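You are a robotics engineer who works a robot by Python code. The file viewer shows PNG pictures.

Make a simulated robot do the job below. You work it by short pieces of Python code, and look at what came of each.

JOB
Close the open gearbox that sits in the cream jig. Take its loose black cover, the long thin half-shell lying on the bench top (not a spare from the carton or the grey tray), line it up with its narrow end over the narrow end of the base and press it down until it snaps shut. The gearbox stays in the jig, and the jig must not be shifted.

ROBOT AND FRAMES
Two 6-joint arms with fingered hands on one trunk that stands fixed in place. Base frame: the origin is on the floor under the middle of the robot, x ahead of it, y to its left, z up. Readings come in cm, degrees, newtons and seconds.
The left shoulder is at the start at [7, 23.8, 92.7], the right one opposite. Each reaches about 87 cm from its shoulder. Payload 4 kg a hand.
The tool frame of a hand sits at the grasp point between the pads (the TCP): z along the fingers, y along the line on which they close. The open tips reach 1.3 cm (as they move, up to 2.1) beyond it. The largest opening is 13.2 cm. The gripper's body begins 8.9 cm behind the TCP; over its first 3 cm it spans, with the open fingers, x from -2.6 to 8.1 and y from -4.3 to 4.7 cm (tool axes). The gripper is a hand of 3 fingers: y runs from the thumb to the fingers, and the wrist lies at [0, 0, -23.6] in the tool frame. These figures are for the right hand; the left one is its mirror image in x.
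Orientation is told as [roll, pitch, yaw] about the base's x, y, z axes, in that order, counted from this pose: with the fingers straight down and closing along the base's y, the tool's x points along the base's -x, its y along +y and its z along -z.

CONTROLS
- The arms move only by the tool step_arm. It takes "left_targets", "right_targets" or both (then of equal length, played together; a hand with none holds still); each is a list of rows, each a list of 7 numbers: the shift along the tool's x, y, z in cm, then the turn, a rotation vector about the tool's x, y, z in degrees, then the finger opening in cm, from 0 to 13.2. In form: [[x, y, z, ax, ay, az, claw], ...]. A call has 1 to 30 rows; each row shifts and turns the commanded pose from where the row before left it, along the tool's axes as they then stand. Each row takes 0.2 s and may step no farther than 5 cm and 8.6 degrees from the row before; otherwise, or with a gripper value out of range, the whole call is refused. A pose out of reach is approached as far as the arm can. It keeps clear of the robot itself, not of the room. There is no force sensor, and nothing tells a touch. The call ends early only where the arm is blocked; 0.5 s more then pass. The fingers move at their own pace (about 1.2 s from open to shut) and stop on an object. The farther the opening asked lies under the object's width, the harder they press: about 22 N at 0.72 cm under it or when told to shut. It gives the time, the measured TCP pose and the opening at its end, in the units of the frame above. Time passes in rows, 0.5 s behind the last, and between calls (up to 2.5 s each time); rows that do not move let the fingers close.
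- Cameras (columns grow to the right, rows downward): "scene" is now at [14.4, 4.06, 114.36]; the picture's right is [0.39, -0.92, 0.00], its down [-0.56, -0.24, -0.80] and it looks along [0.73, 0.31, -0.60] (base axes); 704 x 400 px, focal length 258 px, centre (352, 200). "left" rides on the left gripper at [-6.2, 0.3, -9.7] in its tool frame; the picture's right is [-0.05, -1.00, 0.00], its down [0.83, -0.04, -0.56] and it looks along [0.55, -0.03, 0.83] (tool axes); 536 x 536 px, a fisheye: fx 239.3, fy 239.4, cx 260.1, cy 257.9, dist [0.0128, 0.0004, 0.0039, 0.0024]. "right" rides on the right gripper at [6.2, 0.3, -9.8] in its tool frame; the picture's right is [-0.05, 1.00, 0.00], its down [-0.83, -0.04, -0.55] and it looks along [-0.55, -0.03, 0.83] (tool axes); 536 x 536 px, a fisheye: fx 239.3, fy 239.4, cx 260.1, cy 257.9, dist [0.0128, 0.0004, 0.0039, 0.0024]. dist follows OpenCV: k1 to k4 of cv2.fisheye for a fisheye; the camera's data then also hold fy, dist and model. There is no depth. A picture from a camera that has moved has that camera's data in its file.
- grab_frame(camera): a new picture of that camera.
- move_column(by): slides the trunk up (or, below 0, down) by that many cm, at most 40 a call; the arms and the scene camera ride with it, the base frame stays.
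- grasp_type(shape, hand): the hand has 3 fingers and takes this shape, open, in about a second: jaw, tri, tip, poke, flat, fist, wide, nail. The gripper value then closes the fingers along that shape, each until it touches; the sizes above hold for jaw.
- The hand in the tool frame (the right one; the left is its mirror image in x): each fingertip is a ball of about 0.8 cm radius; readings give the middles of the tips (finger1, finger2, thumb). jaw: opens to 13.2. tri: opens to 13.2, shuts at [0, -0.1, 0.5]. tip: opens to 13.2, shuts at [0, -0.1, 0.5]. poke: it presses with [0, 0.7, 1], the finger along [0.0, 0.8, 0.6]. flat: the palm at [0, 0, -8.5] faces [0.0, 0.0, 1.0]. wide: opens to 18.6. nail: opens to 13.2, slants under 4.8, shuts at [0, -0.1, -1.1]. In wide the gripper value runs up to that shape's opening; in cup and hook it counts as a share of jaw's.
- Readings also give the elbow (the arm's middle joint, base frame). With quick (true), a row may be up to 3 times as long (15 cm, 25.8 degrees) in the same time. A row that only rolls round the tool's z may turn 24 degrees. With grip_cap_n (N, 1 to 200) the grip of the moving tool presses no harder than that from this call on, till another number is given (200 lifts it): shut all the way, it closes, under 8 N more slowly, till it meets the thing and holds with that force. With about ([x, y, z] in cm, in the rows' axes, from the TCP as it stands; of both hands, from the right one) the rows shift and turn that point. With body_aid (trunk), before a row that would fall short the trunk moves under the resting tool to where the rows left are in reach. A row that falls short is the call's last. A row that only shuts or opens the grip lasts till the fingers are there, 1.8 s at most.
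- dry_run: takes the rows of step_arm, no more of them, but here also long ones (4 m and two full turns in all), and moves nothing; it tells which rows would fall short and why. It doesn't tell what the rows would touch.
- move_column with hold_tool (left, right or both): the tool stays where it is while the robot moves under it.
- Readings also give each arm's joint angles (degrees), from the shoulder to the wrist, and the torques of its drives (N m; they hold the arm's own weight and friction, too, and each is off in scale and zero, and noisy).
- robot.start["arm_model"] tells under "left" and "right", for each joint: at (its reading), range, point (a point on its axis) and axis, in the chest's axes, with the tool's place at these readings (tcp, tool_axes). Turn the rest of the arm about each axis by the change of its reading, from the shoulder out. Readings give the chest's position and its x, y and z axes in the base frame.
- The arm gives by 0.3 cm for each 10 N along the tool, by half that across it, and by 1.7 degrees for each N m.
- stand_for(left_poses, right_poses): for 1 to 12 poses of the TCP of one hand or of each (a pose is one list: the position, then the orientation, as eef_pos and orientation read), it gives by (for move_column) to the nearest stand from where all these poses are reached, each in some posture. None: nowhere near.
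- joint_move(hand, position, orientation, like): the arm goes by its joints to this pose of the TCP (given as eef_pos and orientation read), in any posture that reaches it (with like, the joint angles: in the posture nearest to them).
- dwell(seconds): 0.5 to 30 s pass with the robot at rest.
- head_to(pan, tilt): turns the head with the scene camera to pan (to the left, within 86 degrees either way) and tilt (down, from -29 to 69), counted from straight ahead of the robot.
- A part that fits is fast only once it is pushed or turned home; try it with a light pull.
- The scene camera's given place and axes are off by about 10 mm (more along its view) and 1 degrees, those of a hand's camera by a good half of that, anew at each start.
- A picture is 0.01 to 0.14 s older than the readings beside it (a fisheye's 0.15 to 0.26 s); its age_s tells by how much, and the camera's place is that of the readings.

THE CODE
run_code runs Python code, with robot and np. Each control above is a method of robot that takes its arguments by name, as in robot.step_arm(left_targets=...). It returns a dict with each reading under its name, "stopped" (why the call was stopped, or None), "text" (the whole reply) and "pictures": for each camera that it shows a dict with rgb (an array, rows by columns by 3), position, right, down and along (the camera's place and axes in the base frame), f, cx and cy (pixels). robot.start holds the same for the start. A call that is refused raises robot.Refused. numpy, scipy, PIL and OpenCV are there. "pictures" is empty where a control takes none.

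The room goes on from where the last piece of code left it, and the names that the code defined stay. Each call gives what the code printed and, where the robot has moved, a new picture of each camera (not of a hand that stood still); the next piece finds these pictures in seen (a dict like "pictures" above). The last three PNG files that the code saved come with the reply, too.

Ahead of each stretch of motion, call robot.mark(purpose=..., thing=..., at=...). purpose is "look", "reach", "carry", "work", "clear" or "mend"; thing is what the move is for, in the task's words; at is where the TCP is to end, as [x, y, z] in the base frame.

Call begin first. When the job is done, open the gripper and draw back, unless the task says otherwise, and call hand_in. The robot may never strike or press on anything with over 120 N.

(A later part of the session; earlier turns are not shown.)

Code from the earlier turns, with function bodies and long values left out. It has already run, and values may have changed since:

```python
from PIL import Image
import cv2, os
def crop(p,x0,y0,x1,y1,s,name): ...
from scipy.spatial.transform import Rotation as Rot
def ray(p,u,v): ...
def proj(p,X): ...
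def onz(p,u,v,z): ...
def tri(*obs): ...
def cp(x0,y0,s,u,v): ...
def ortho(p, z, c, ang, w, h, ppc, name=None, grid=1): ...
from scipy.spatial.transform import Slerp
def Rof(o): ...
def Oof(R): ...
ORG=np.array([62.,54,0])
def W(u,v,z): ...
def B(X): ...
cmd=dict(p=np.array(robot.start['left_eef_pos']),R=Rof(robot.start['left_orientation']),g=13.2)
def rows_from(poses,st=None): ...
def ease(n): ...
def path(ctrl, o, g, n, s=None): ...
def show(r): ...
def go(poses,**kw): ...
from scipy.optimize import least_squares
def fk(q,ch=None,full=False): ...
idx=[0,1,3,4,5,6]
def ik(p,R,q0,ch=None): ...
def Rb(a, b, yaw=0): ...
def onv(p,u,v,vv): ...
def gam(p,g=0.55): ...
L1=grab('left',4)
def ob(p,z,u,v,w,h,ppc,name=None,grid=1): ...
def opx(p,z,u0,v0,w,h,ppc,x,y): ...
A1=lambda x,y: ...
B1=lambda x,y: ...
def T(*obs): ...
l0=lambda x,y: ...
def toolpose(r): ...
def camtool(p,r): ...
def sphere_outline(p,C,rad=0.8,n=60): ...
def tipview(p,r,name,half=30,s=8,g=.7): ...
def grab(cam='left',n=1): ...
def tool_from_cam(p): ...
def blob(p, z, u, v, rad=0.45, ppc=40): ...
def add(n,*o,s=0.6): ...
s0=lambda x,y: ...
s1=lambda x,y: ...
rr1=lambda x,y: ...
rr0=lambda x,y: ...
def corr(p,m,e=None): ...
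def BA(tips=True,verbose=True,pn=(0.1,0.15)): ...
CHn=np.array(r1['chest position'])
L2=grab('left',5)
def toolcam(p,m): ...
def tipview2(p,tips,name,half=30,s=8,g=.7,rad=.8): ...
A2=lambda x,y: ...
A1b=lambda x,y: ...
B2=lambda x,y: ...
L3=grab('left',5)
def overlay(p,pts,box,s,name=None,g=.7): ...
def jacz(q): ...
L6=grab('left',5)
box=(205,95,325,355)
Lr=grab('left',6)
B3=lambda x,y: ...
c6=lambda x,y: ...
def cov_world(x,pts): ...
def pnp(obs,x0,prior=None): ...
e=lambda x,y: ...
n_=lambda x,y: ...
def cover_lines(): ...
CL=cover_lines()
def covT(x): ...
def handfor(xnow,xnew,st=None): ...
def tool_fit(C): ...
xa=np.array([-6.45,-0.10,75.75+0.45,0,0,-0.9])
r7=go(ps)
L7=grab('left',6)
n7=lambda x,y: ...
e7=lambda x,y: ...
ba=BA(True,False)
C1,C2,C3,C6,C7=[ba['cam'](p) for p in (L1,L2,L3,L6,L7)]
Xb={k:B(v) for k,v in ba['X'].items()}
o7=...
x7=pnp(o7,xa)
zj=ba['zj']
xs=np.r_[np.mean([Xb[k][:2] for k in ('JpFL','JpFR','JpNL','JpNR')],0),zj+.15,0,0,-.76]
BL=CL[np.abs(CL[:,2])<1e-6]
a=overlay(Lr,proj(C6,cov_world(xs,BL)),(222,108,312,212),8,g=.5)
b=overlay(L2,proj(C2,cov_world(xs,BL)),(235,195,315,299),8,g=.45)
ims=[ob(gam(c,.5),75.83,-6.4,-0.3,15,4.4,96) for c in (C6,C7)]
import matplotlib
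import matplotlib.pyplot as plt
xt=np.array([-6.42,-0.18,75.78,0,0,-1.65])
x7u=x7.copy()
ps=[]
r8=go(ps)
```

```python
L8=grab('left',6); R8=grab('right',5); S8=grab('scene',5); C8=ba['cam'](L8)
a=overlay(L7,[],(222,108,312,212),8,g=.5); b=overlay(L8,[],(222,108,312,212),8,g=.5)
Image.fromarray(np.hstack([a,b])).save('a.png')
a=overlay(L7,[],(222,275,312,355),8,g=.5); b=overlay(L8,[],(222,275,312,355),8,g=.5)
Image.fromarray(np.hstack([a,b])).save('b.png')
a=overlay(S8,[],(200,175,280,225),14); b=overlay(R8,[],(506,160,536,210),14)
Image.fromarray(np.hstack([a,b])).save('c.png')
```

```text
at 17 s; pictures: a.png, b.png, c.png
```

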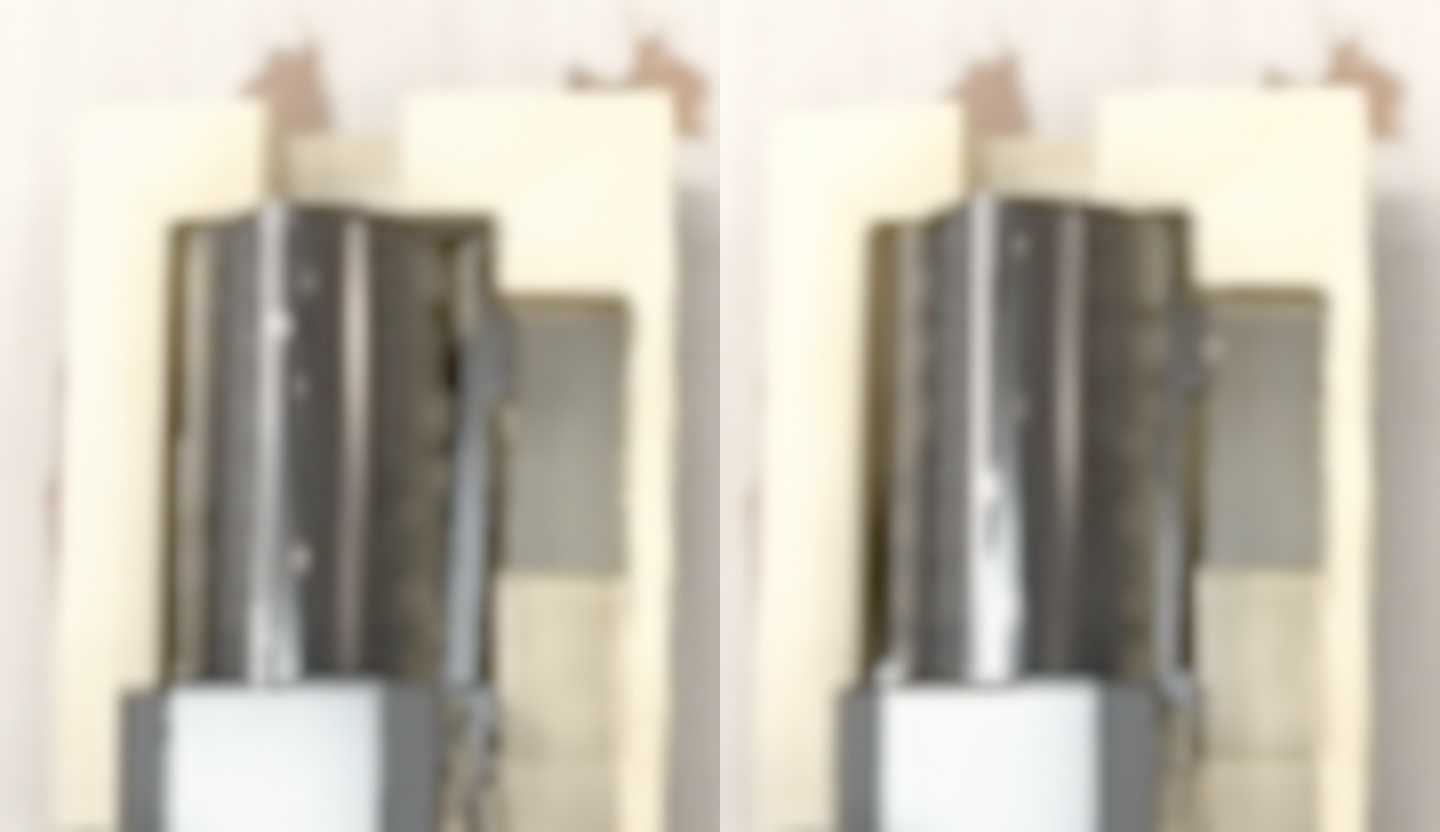

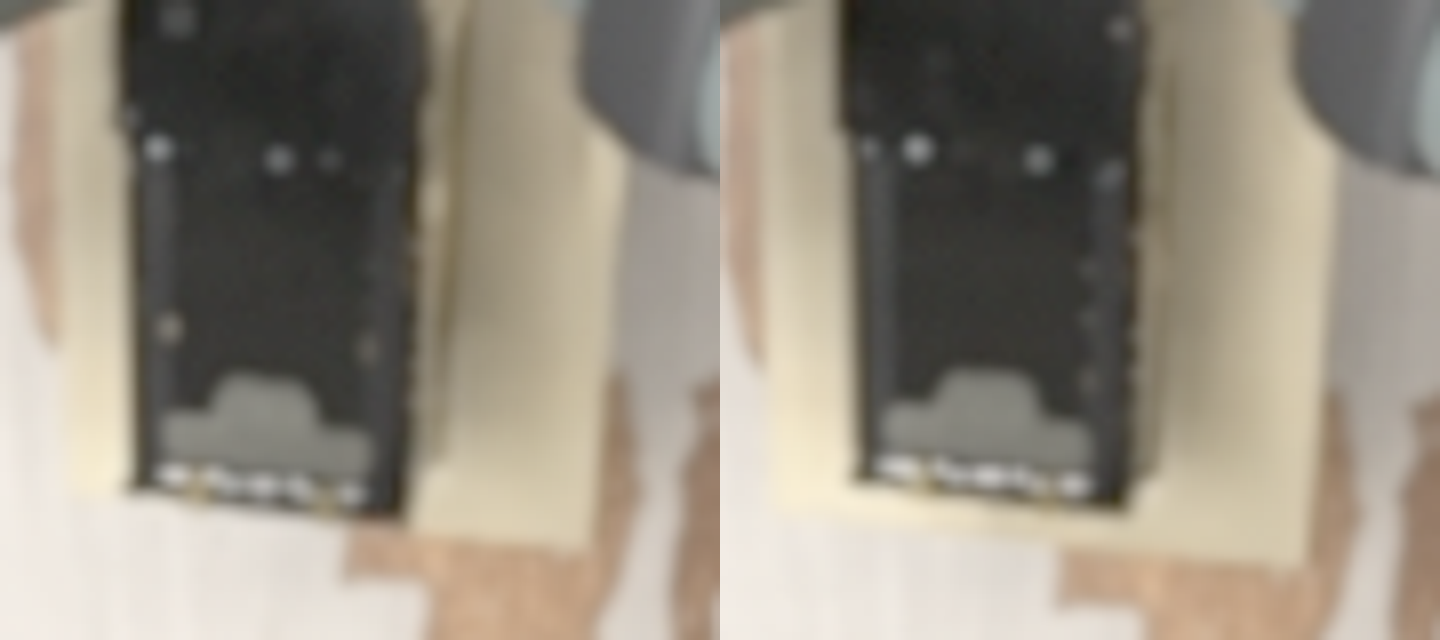

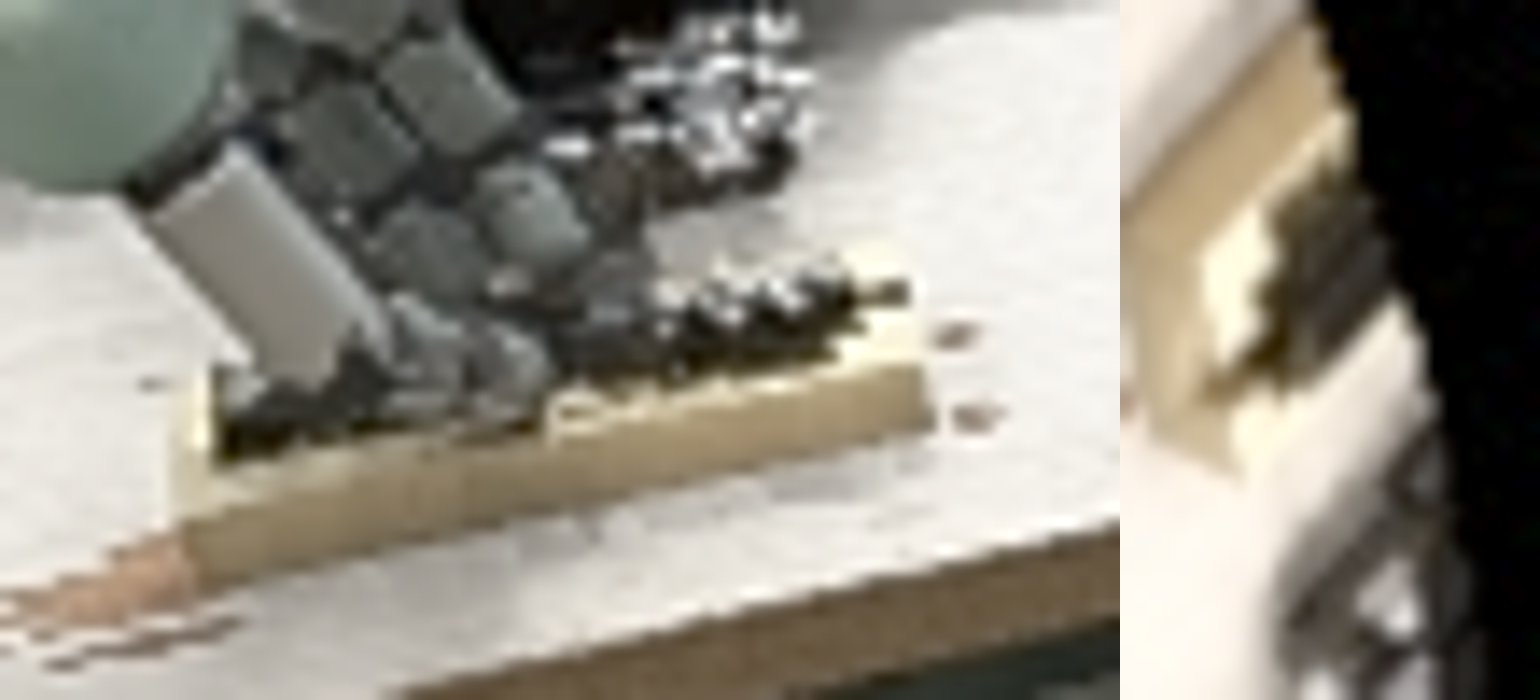

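```python
def resect(p,obs,specks=('s1','s2','s3','s4','s5','s6')):
    C=corr(p,ba['m']['left'])
    for it in range(2):
        o=list(obs)+[('T'+k,blob(C,B(ba['X']['T'+k])[2],*B(ba['X']['T'+k])[:2],rad=.45),.3) for k in specks]
        f=lambda e: np.concatenate([(proj(corr(p,ba['m']['left'],e),ba['X'][k])[0]-np.array(px))/s for k,px,s in o]+[e/np.r_[.15,.15,.15,.2,.2,.2]])
        s=least_squares(f,np.zeros(6),loss='soft_l1'); C=corr(p,ba['m']['left'],s.x)
    print('cam corr',s.x,{k:np.round(proj(C,ba['X'][k])[0]-px,1).tolist() for k,px,_ in o}); return C
C8=resect(L8,[('JFR',n7(772,112),.6),('JNR',n7(1367,85),.4),('JpFR',n7(866,224),.3),('JpNR',n7(1194,210),.3),('Jnotch',n7(1329,290),.4),('JNL',e7(1303,571),.4),('JpNL',e7(1160,478),.6),('JFL',e7(772,512),.8)])
o8=[(C8,'CwF',e7(850,484),.5),(C8,'CwN',e7(1129,515),.5),(C8,'Cpin1',e7(921,480),.5),(C8,'Cpin2',e7(1048,493),.5),(C8,'Cwhite',e7(987,366),.5),(C8,'Cfar',n7(838,688),.5),(C8,'Cnear',n7(1159,687),.5),(C8,'Capex',n7(1030,197),.7),(C8,'nF',n7(925,222),1.),(C8,'nN',n7(1168,224),1.5)]
x8=pnp(o8,xt); print('was',x7)
for C,x,r in ((C7,x7,r7),(C8,x8,r8)):
    P,Q=tool_fit(C); print('tool',B(P),'tips',B(P+np.array(r['left_fingertips'])@Q.T).round(2).tolist())
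ims=[ob(gam(c,.5),75.83,-6.4,-0.3,15,4.4,96) for c in (C7,C8)]
Image.fromarray(np.vstack(ims)).save('a.png')
print(jacz(r8['left_joint angles']))
```

```text
cam corr [ 0.02 -0.02  0.1  -0.11 -0.02 -0.13] {'JFR': [0.0, 0.3], 'JNR': [-0.0, 0.3], 'JpFR': [0.0, 0.1], 'JpNR': [-0.0, -0.0], 'Jnotch': [-0.6, -0.2], 'JNL': [0.5, -0.5], 'JpNL': [-0.7, 0.3], 'JFL': [0.7, 0.4], 'Ts1': [-0.0, 0.0], 'Ts2': [-0.2, 0.0], 'Ts3': [-0.1, 0.0], 'Ts4': [0.1, -0.0], 'Ts5': [-0.0, -0.0], 'Ts6': [0.6, -0.1]}
centre uvz, roll pitch yaw [-6.38 -0.2  75.93 -0.83 -0.67 -1.24] +- [0.01 0.03 0.05 1.49 0.58 0.16] res 1.4
was [-6.39 -0.1  76.11 -0.65  1.66 -0.69]
tool [-6.89 -0.28 77.94] tips [[-5.48, 1.16, 78.21], [-7.72, 1.65, 77.35], [-6.81, -1.87, 77.36]]
tool [-6.96 -0.38 77.77] tips [[-5.62, 1.03, 78.11], [-7.76, 1.56, 77.15], [-6.89, -1.97, 77.18]]
[[ 0.23 -0.    0.5 ]
 [-0.21  0.48  0.28]
 [ 0.11 -0.19  0.24]
 [ 0.05 -0.22  0.07]
 [-0.21 -0.07 -0.08]
 [ 0.    0.    0.  ]]
at 17 s; pictures: a.png
```

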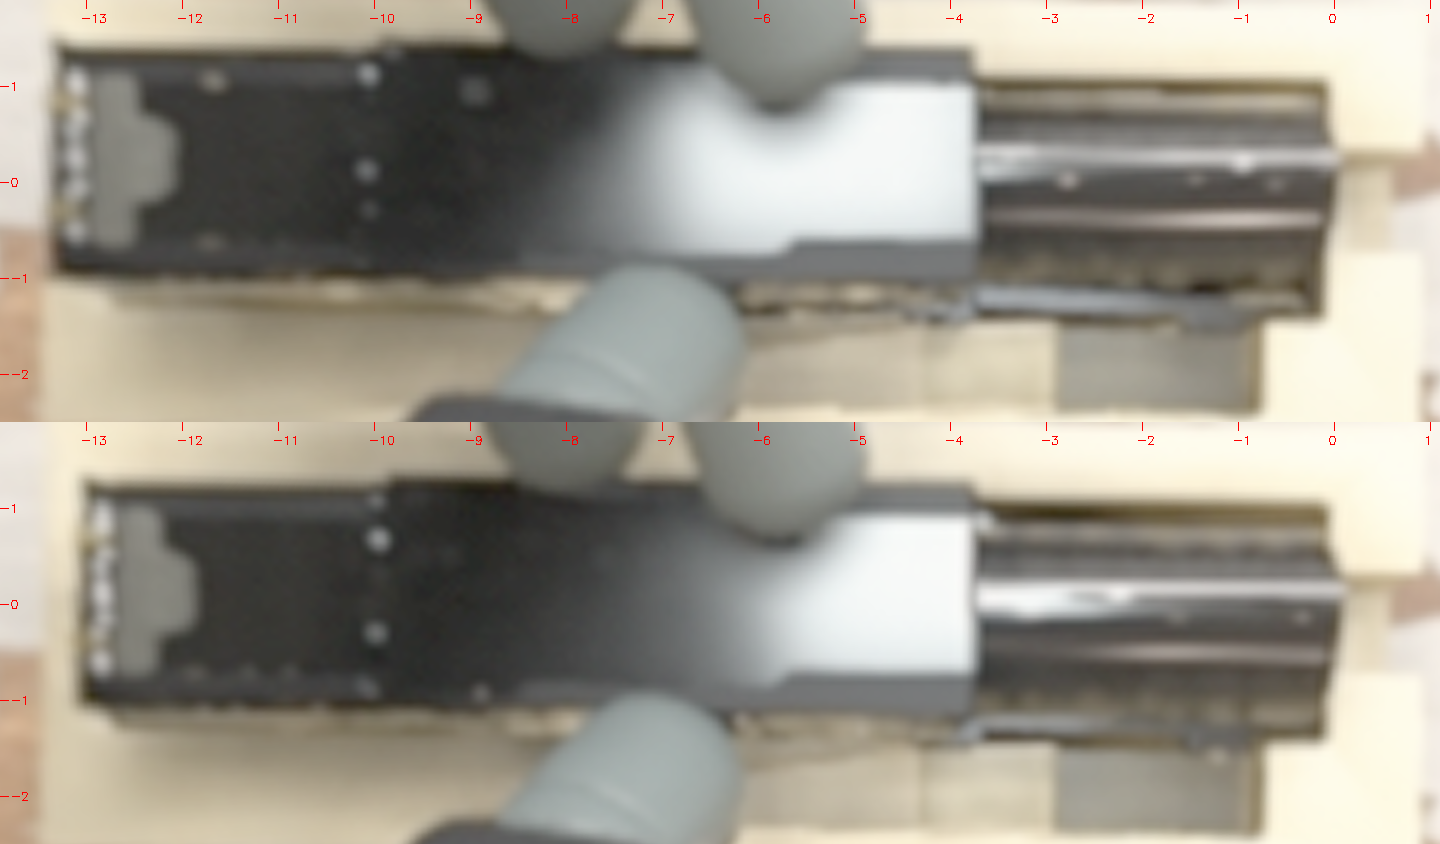

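```python
for a,b in [(0,0),(0,3),(1,3),(0,5),(2,4),(2,6)]:
    s=f'{a},{b}'
    for nm,p in (('up',W(-6.5,-.2,79.8)),('mid',W(-6.5,-.2,78.4)),('deep',W(-6.5,-.2,76.4)),('wide',W(-11,-.1,78)),('nar',W(-2,-.3,78))):
        q,e=ik(p,Rb(a,b,-1.3),r8['left_joint angles'],CHn); s+=f' | {nm} el{q[3]:.0f} q5 {q[4]:.0f} q6 {q[5]:.0f} e{e:.1f}'
    print(s)
```

```text
0,0 | up el46 q5 -164 q6 115 e0.0 | mid el46 q5 -163 q6 113 e0.0 | deep el46 q5 -161 q6 111 e0.0 | wide el49 q5 -157 q6 114 e0.0 | nar el45 q5 -164 q6 112 e0.7
0,3 | up el47 q5 -159 q6 114 e0.0 | mid el47 q5 -158 q6 113 e0.0 | deep el47 q5 -157 q6 111 e0.0 | wide el50 q5 -153 q6 113 e0.0 | nar el42 q5 -163 q6 111 e0.0
1,3 | up el49 q5 -158 q6 114 e0.0 | mid el49 q5 -157 q6 113 e0.0 | deep el49 q5 -156 q6 111 e0.0 | wide el52 q5 -152 q6 113 e0.0 | nar el45 q5 -162 q6 111 e0.0
0,5 | up el47 q5 -156 q6 114 e0.0 | mid el48 q5 -155 q6 113 e0.0 | deep el48 q5 -154 q6 110 e0.0 | wide el50 q5 -150 q6 113 e0.0 | nar el43 q5 -160 q6 110 e0.0
2,4 | up el51 q5 -156 q6 114 e0.0 | mid el52 q5 -155 q6 113 e0.0 | deep el52 q5 -154 q6 110 e0.0 | wide el54 q5 -149 q6 112 e0.0 | nar el48 q5 -160 q6 111 e0.0
2,6 | up el52 q5 -152 q6 113 e0.0 | mid el52 q5 -152 q6 112 e0.0 | deep el52 q5 -150 q6 110 e0.0 | wide el54 q5 -146 q6 112 e0.0 | nar el49 q5 -157 q6 110 e0.0
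at 17 s; pictures: none, as the robot has not moved
```

```python
Rp=Rb(0,3,-1.3); up=W(-6.5,-0.17,79.6)
robot.mark(purpose='work',thing='loose black cover',at=[float(v) for v in W(-6.5,-0.17,77.5)])
p0,Q0=cmd['p'].copy(),cmd['R'].copy()
sl=Slerp([0,1],Rot.from_matrix([Q0,Rp]))
ps=[(p0,Q0,3.6)]
for ez,er,g in zip([.3,.7,.95,1.05,1.05,1.02,1.],[.03,.16,.38,.62,.83,.96,1.],[3.6,3.6,3.4,2.2,1.0,0.,0.]):
    p=p0+(up-p0)*er; p[2]=p0[2]+(up[2]-p0[2])*ez; ps.append((p,sl(er).as_matrix(),g))
print(robot.dry_run(left_targets=rows_from(ps))['text'])
r9=go(ps)
```

```text
every row is in reach
left fingertips at the last pose, as now bent (base frame): [[59.3, 58.7, 79.2], [57.8, 60.6, 79.0], [56.1, 57.3, 79.2]]
t 20.3 stopped None | uvz [-6.38 -0.07 79.51] cmd [-6.5  -0.17 79.6 ] ori [-0.1, -3.0, -46.1] open 0.69
  tips [[-1.23, 1.03, 0.56], [1.15, 1.22, 0.6], [0.01, -1.19, 0.37]] q [63.7, 39.5, 0.0, 47.3, -158.7, 114.3, -163.3] tau [16.21, 5.65, 0.9, 5.43, 0.02, -0.09, 0.11]
at 20 s; pictures: scene, left
```

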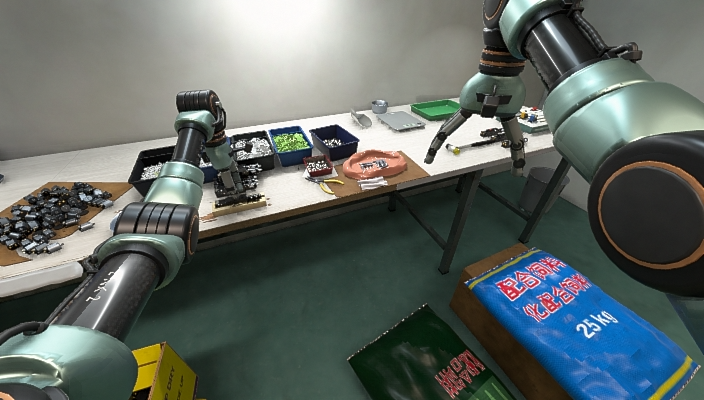

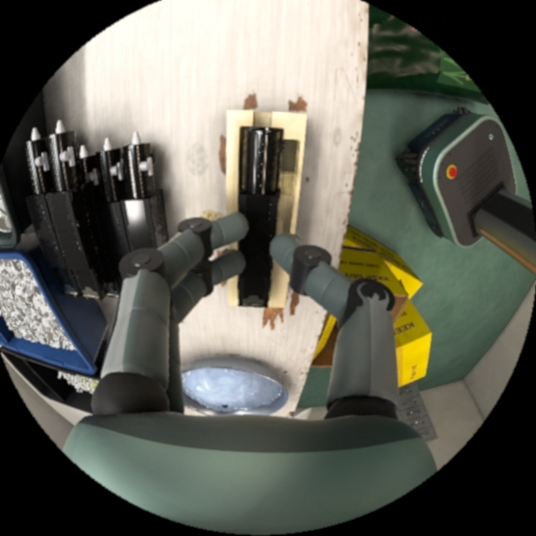

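```python
L9=grab('left',6); R9=grab('right',6); S9=grab('scene',6); C9=ba['cam'](L9)
overlay(L9,[],(220,100,320,210),9,'a.png',g=.5)
overlay(L9,[],(220,255,320,335),10,'b.png',g=.5)
a=overlay(S9,[],(200,175,280,225),14); b=overlay(R9,[],(506,160,536,210),14)
Image.fromarray(np.hstack([a,b])).save('c.png')
```

```text
at 20 s; pictures: a.png, b.png, c.png
```

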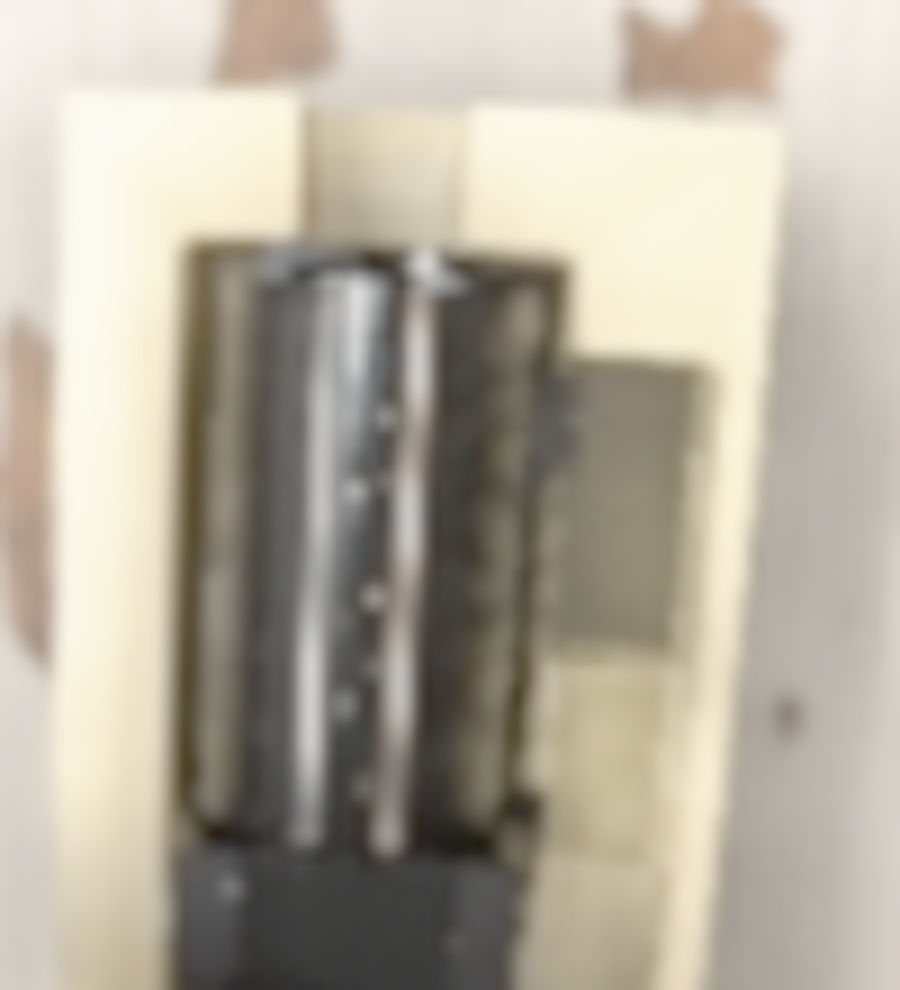

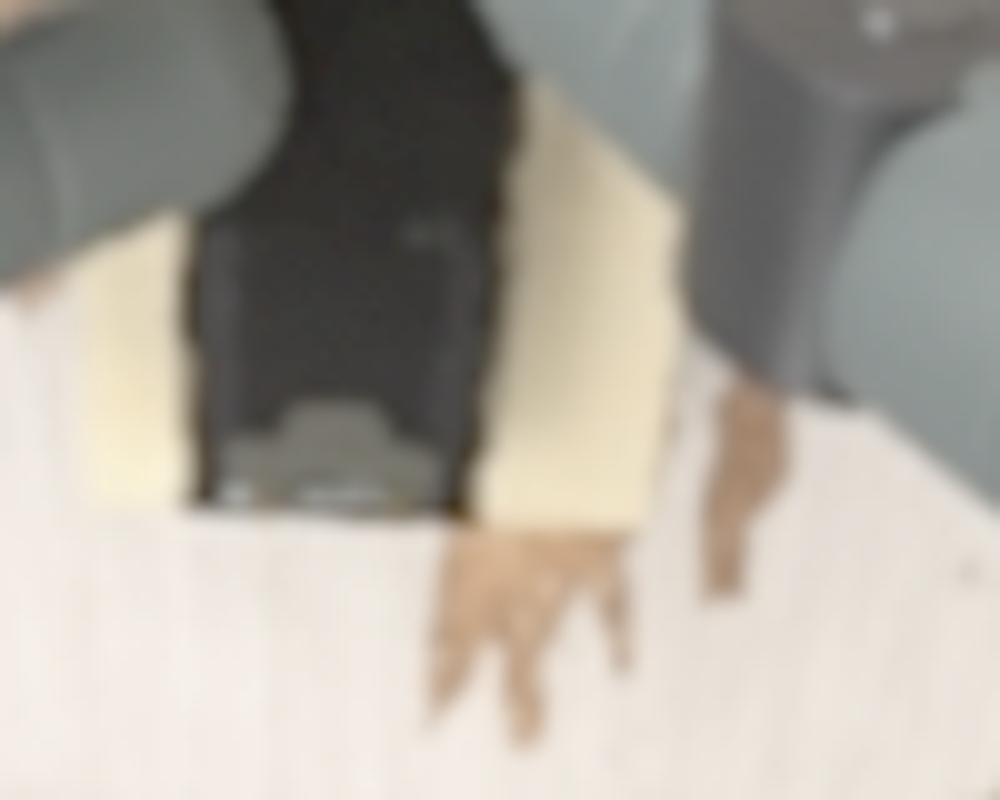

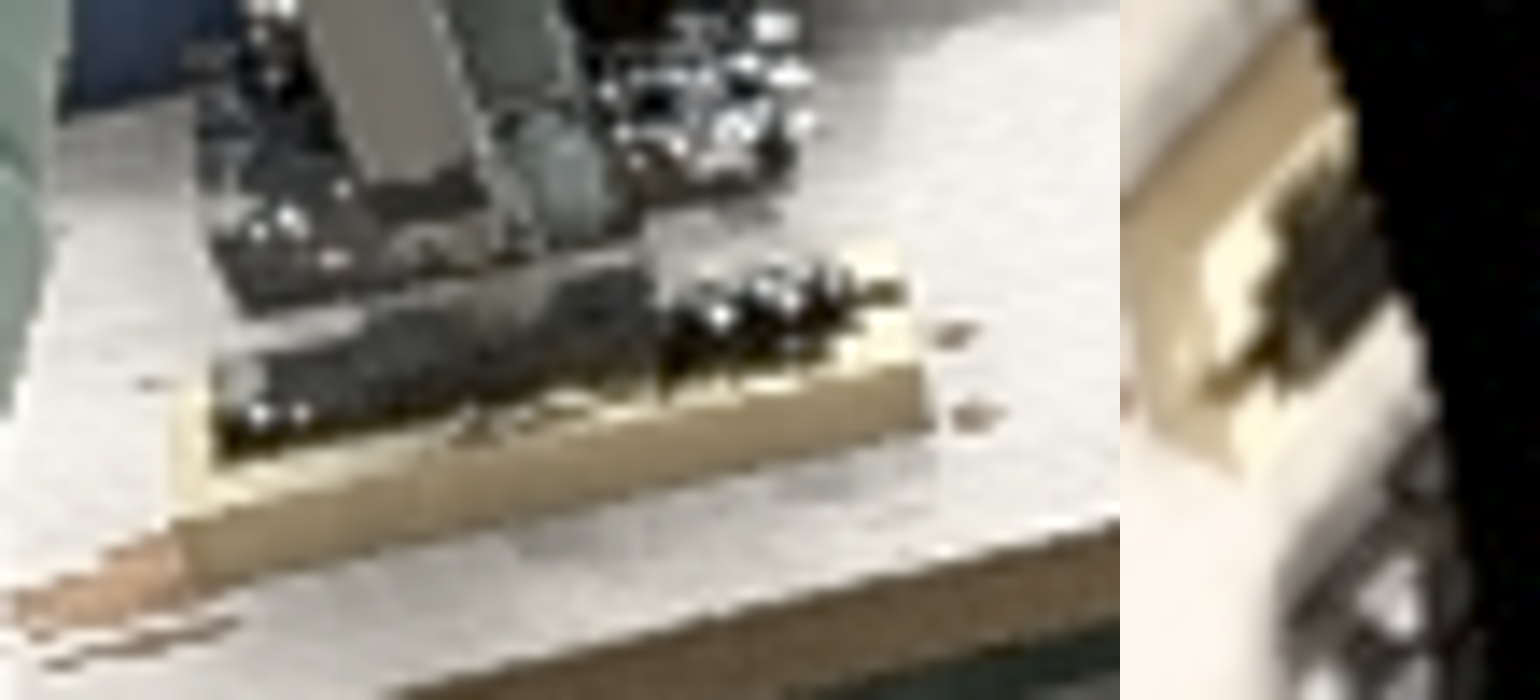

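```python
n9=lambda x,y: cp(220,100,9,x,y); e9=lambda x,y: cp(220,255,10,x,y)
C9=resect(L9,[('JFR',n9(60,88),.5),('JNR',n9(785,122),.4),('JpFR',n9(183,240),.3),('JpNR',n9(572,260),.3),('Jnotch',n9(720,367),.4),('JNL',e9(638,530),.4),('JFL',e9(95,507),.8)],specks=('s1','s2','s3','s6','s7'))
o9=[(C9,'CwF',e9(186,511),.5),(C9,'CwN',e9(468,523),.5),(C9,'Cpin1',e9(268,499),.7),(C9,'Cpin2',e9(402,506),.7),(C9,'Cwhite',e9(337,398),.5),(C9,'Cfar',n9(176,845),.7),(C9,'Cnear',n9(522,868),.7),(C9,'Capex',n9(385,272),1.)]
x9=pnp(o9,x8)
overlay(L9,proj(C9,cov_world(x9,CL)),(205,95,325,335),5,'a.png',g=.5)
P,Q=tool_fit(C9); print('tool',B(P),'tips',B(P+np.array(r9['left_fingertips'])@Q.T).round(2).tolist())
ims=[ob(gam(c,.5),75.83,-6.4,-0.3,15,4.4,96) for c in (C2,C9)]
Image.fromarray(np.vstack(ims)).save('b.png')
```

```text
cam corr [ 0.06 -0.48 -0.36 -1.94  0.11 -0.6 ] {'JFR': [0.5, -0.4], 'JNR': [-0.0, 0.9], 'JpFR': [-0.1, -0.1], 'JpNR': [0.0, -0.1], 'Jnotch': [-1.0, -0.1], 'JNL': [-0.6, -5.1], 'JFL': [-0.7, -5.2], 'Ts1': [-0.0, 0.0], 'Ts2': [10.1, 0.8], 'Ts3': [2.9, 4.8], 'Ts6': [0.2, -1.6], 'Ts7': [-7.0, 3.1]}
centre uvz, roll pitch yaw [-6.34 -0.12 76.29  0.38  1.84 -0.76] +- [0.07 0.03 0.14 1.8  0.92 0.19] res 1.7
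tool [-6.1  -0.19 79.79] tips [[-4.85, 0.83, 79.26], [-7.23, 1.04, 79.17], [-6.12, -1.38, 79.42]]
at 20 s; pictures: a.png, b.png
```

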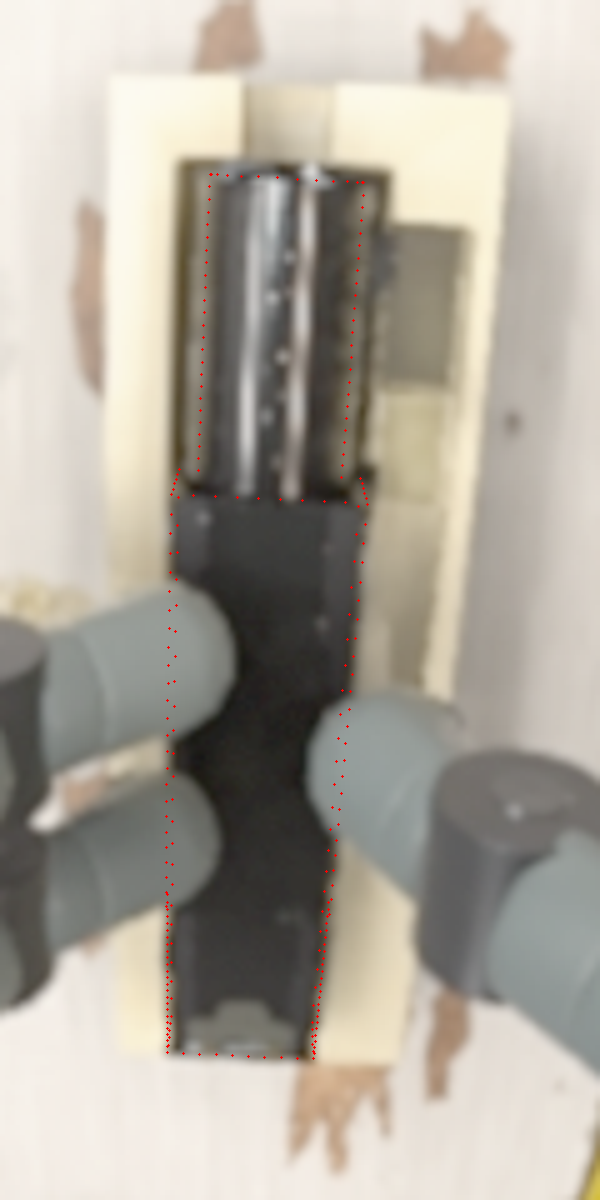

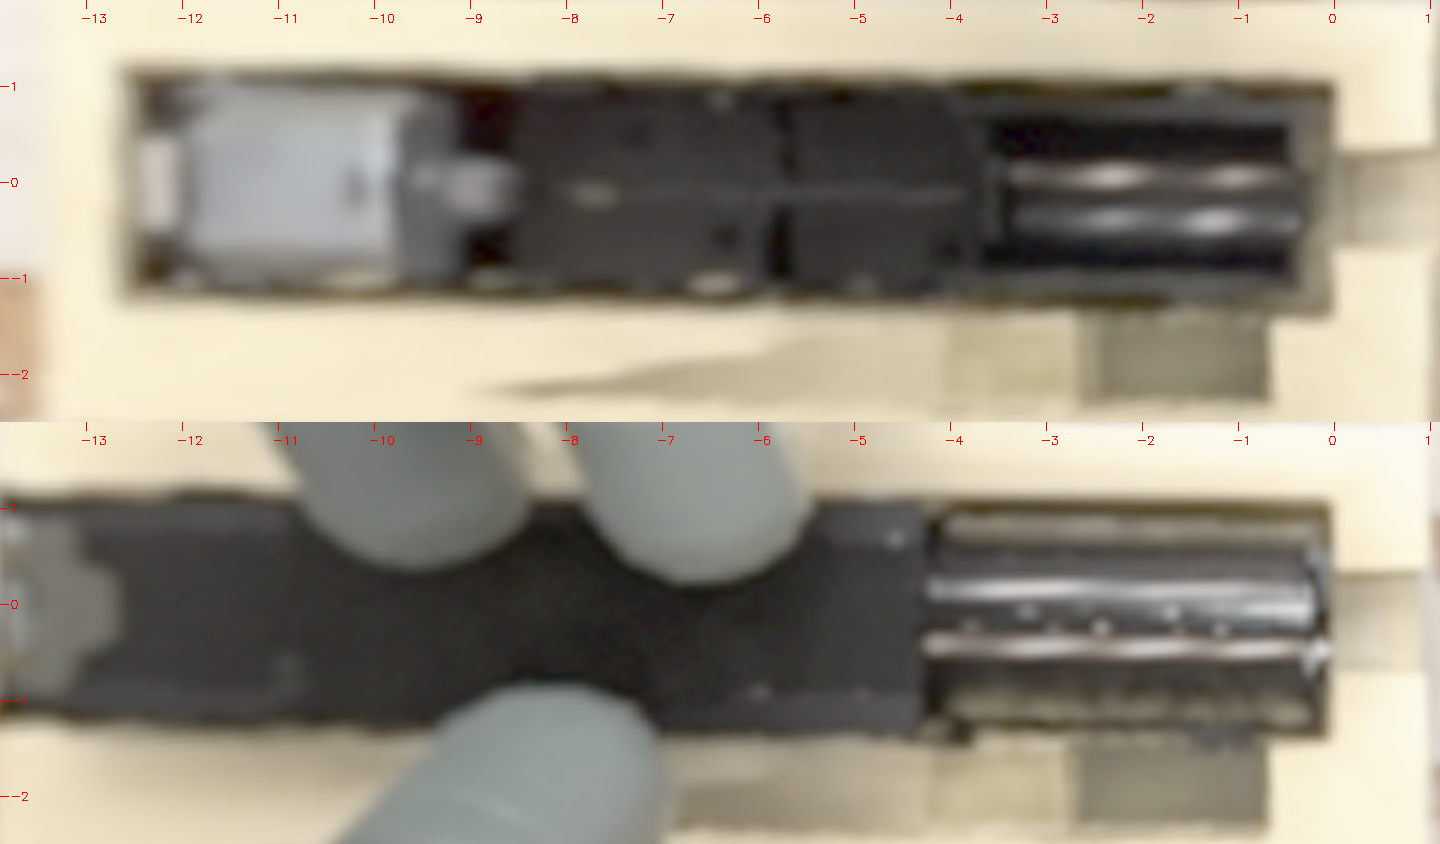

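```python
C9=resect(L9,[('JFR',n9(60,88),.5),('JNR',n9(785,122),.4),('JpFR',n9(183,240),.3),('JpNR',n9(572,260),.3),('Jnotch',n9(720,367),.4),('JNL',e9(638,530),.4),('JFL',e9(95,507),.8),('Ts7',e9(968,572),.4),('Ts6',n9(787,716),.3)],specks=())
o9=[(C9,)+o[1:] for o in o9]; x9=pnp(o9,x8)
P,Q=tool_fit(C9); print('tool',B(P),'tips',B(P+np.array(r9['left_fingertips'])@Q.T).round(2).tolist())
x=pnp(o8+o9,x8)
ims=[ob(gam(c,.5),75.83,-6.4,-0.3,15,4.4,96) for c in (C2,C9)]
Image.fromarray(np.vstack(ims)).save('b.png')
```

```text
cam corr [-0.01 -0.1  -0.    0.06  0.2  -0.16] {'JFR': [0.1, -0.3], 'JNR': [0.0, 0.6], 'JpFR': [-0.3, 0.1], 'JpNR': [0.1, -0.2], 'Jnotch': [-0.7, -0.1], 'JNL': [0.8, -0.4], 'JFL': [-0.6, -0.2], 'Ts7': [0.0, 0.1], 'Ts6': [0.3, 0.1]}
centre uvz, roll pitch yaw [-6.36 -0.09 75.95  0.18 -0.17 -1.1 ] +- [0.06 0.03 0.14 1.8  0.92 0.19] res 1.7
tool [-6.24 -0.15 79.46] tips [[-4.97, 0.86, 78.96], [-7.34, 1.09, 78.79], [-6.25, -1.34, 79.09]]
centre uvz, roll pitch yaw [-6.39 -0.16 75.87 -0.56 -0.01 -1.15] +- [0.01 0.02 0.03 1.16 0.36 0.11] res 3.0
at 20 s; pictures: b.png
```

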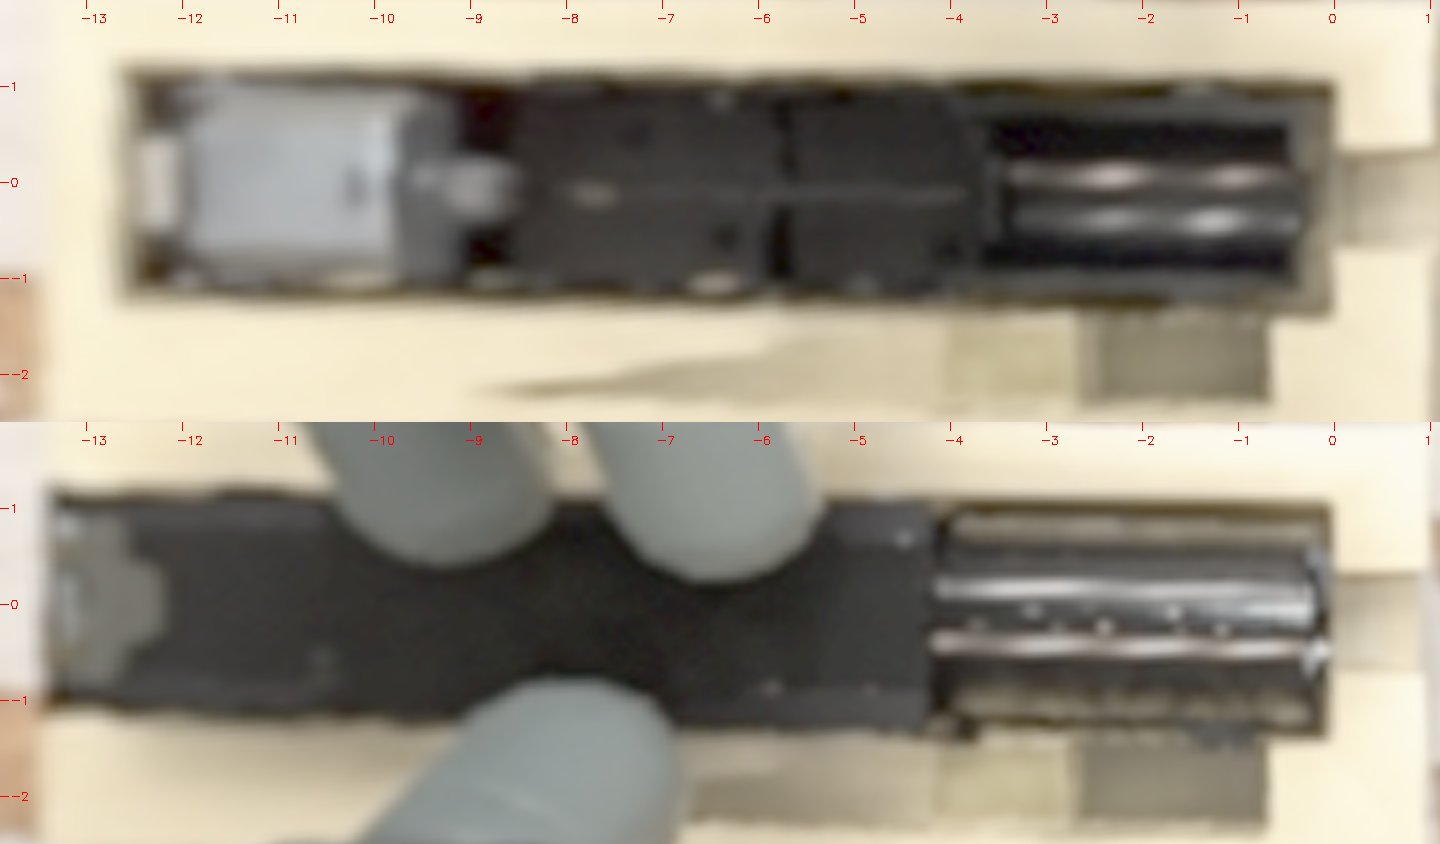

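```python
Rp2=Rb(0,3,-3.0)
ps=[(W(-6.45,-.1,79.4),Rp,0.),(W(-6.4,-.06,79.0),Rp,0.),(W(-6.4,-.05,78.6),Rp,0.),(W(-6.4,-.05,78.3),Rp,0.),(W(-6.4,-.12,78.2),Rb(0,3,-2.1),0.),(W(-6.4,-.2,78.15),Rp2,0.)]
r10=go(ps,grip_cap_n=200)
L10=grab('left',6)
overlay(L10,[],(220,90,320,210),9,'a.png',g=.5)
overlay(L10,[],(220,255,320,335),10,'b.png',g=.5)
```

```text
t 21.9 stopped None | uvz [-6.46 -0.03 78.69] cmd [-6.4  -0.2  78.15] ori [0.3, -3.0, -48.0] open 0.0
  tips [[-1.21, 0.18, 0.43], [1.19, 0.11, 0.29], [0.0, -0.18, 0.18]] q [62.8, 39.5, 0.0, 46.8, -158.3, 112.9, -165.2] tau [10.74, 3.56, 0.89, 2.78, 0.09, 0.74, 0.21]
at 22 s; pictures: scene, left, a.png, b.png
```

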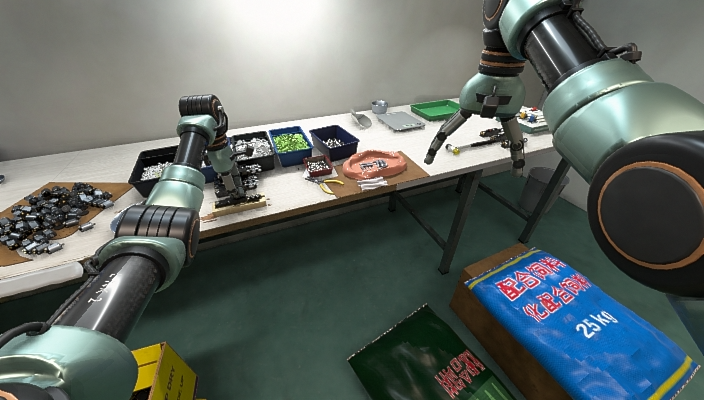

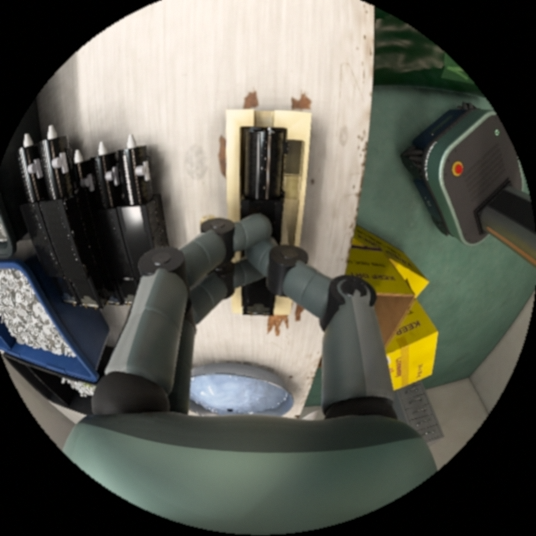

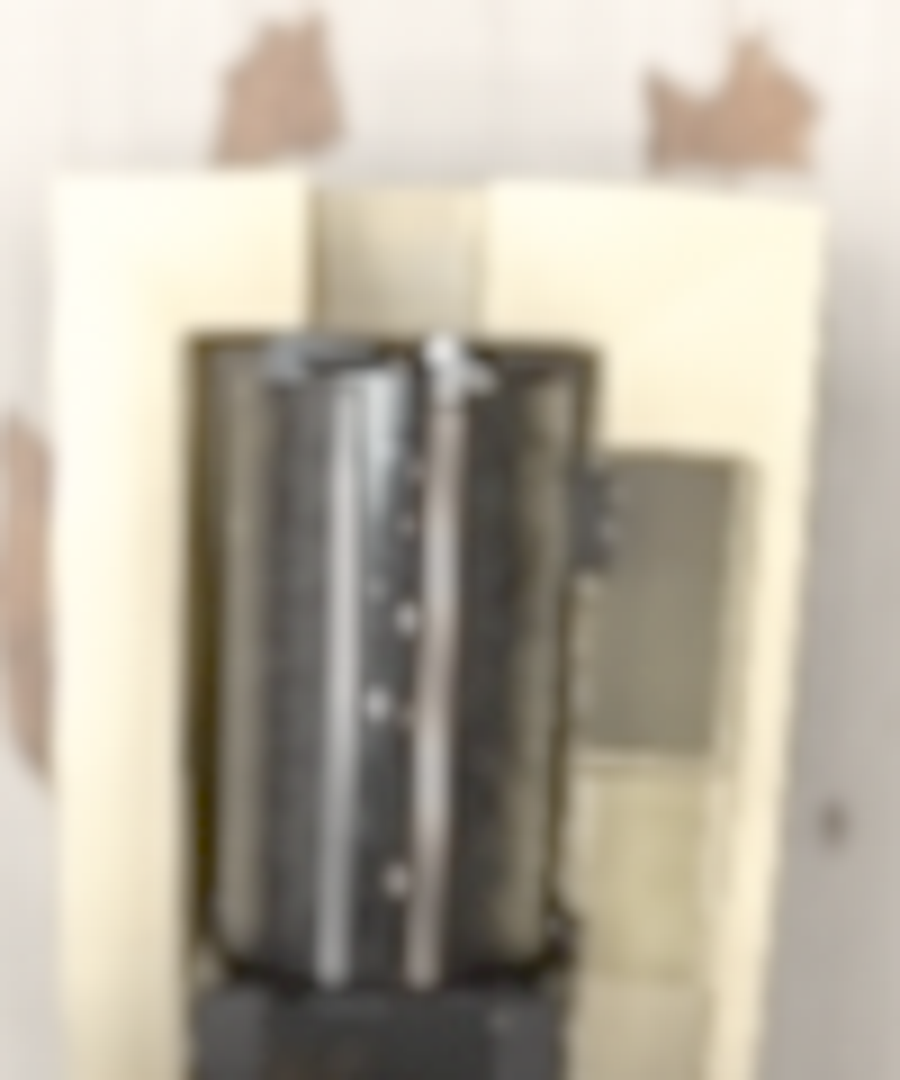

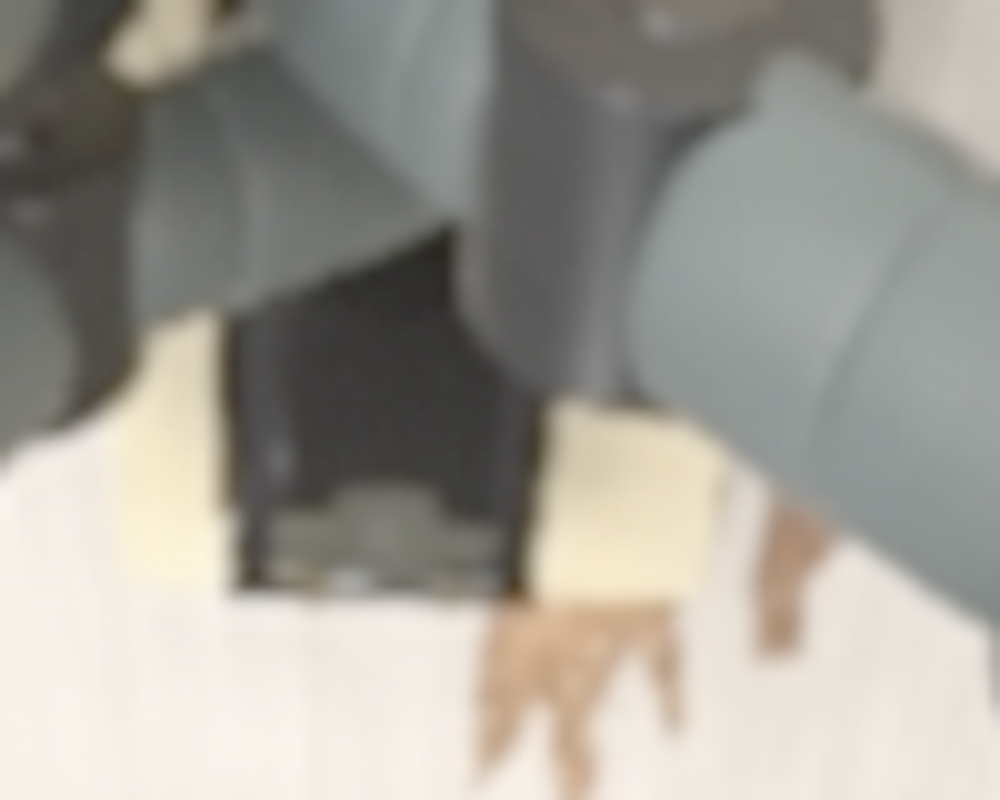

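```python
n10=lambda x,y: cp(220,90,9,x,y)
C10=resect(L10,[('JFR',n10(52,176),.5),('JNR',n10(826,203),.4),('JpFR',n10(185,334),.3),('JpNR',n10(605,350),.3),('Jnotch',n10(760,460),.4),('JNL',e9(697,603),.4),('JFL',e9(130,590),.8),('Ts6',n10(832,823),.3)],specks=())
o10=[(C10,'CwF',e9(231,597),.5),(C10,'CwN',e9(530,600),.5),(C10,'Cpin1',e9(315,583),.7),(C10,'Cpin2',e9(455,586),.7),(C10,'Cwhite',e9(385,484),.5),(C10,'Cfar',n10(192,985),.7),(C10,'Cnear',n10(568,997),.7),(C10,'Capex',n10(405,372),1.)]
x10=pnp(o10,x9); print(x9)
P,Q=tool_fit(C10); print('tool',B(P),'tips',B(P+np.array(r10['left_fingertips'])@Q.T).round(2).tolist())
ims=[ob(gam(c,.5),75.83,-6.4,-0.3,15,4.4,96) for c in (C9,C10)]
Image.fromarray(np.vstack(ims)).save('b.png')
def force(r,r0):
    J=jacz(r['left_joint angles']); d=np.array(r0['left_joint torques'])[idx]-np.array(r['left_joint torques'])[idx]
    return B(np.linalg.lstsq(J[:5],d[:5],rcond=None)[0]+ORG)
print(force(r10,r9))
```

```text
cam corr [-0.17 -0.1  -0.02  0.05  0.26 -0.77] {'JFR': [0.2, -0.3], 'JNR': [0.0, 0.1], 'JpFR': [-0.1, 0.2], 'JpNR': [-0.2, -0.3], 'Jnotch': [-0.5, -0.1], 'JNL': [0.7, -0.2], 'JFL': [-0.3, -0.3], 'Ts6': [0.7, 0.5]}
centre uvz, roll pitch yaw [-6.35 -0.09 75.96  1.63 -0.64 -0.93] +- [0.06 0.03 0.12 1.65 0.8  0.18] res 1.6
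[-6.36 -0.09 75.95  0.18 -0.17 -1.1 ]
tool [-6.23  0.06 78.55] tips [[-4.99, 0.2, 78.18], [-7.4, 0.22, 78.19], [-6.23, -0.11, 78.37]]
[-0.03  3.36  9.42]
at 22 s; pictures: b.png
```

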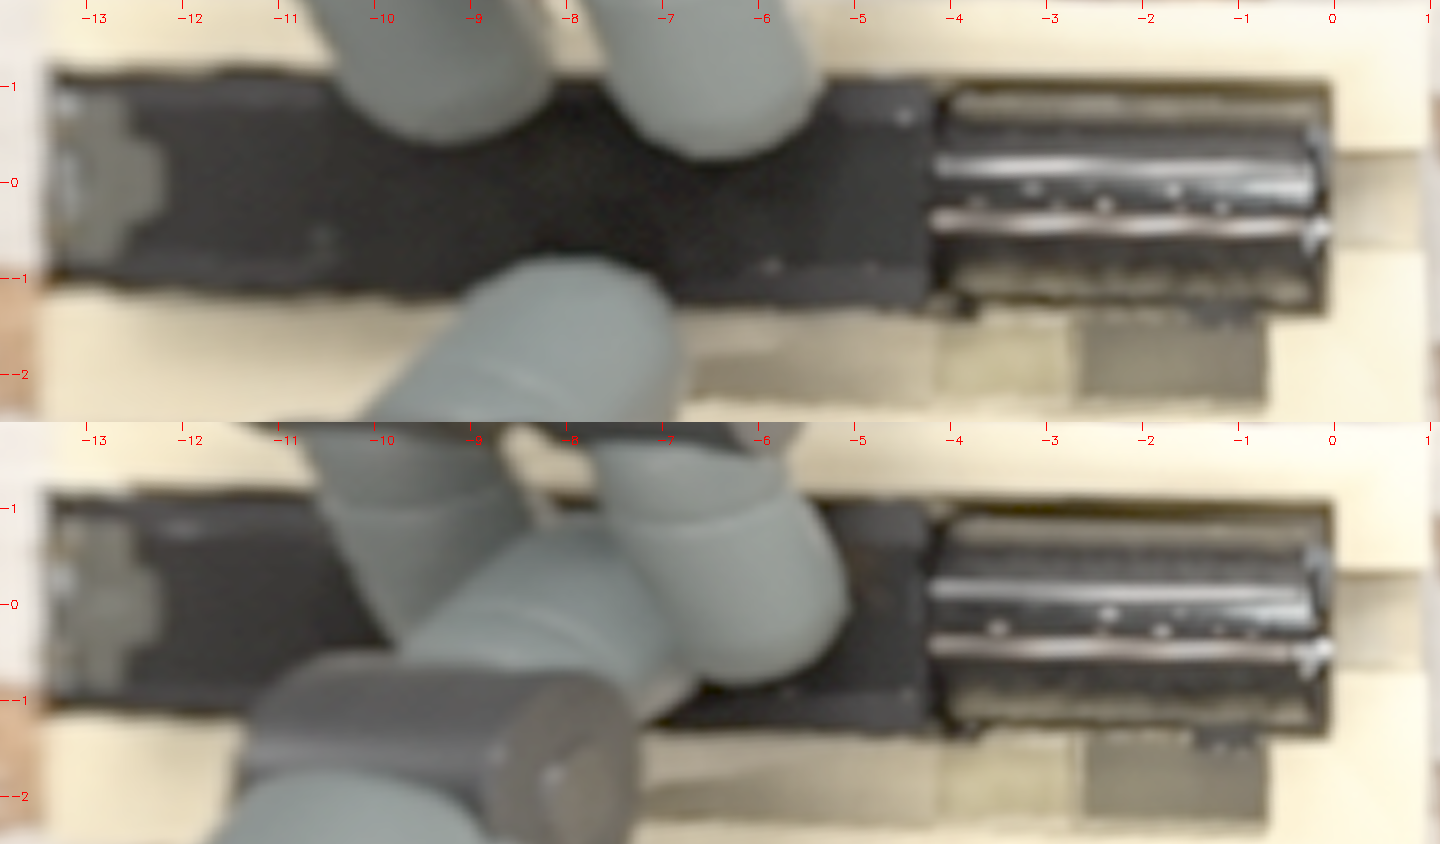

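```python
ps=[(W(-6.4,-.17,z),Rp2,0.) for z in (77.8,77.45,77.1)]
r11=go(ps); print('force',force(r11,r9))
L11=grab('left',6); S11=grab('scene',6); R11=grab('right',6)
a=overlay(L10,[],(220,100,320,210),7,g=.5); b=overlay(L11,[],(220,100,320,210),7,g=.5); Image.fromarray(np.hstack([a,b])).save('a.png')
a=overlay(L10,[],(220,270,320,335),7,g=.5); b=overlay(L11,[],(220,270,320,335),7,g=.5); Image.fromarray(np.hstack([a,b])).save('b.png')
```

```text
t 22.7 stopped None | uvz [-6.46 -0.06 78.64] cmd [-6.4  -0.17 77.1 ] ori [0.7, -3.0, -48.2] open 0.0
  tips [[-1.21, 0.18, 0.43], [1.19, 0.22, 0.32], [0.02, -0.06, 0.07]] q [62.6, 39.5, 0.0, 46.7, -158.3, 112.3, -165.4] tau [3.25, 1.11, 0.89, -1.36, 0.14, 0.75, 0.21]
force [-0.29  3.12 24.24]
at 23 s; pictures: scene, a.png, b.png
```

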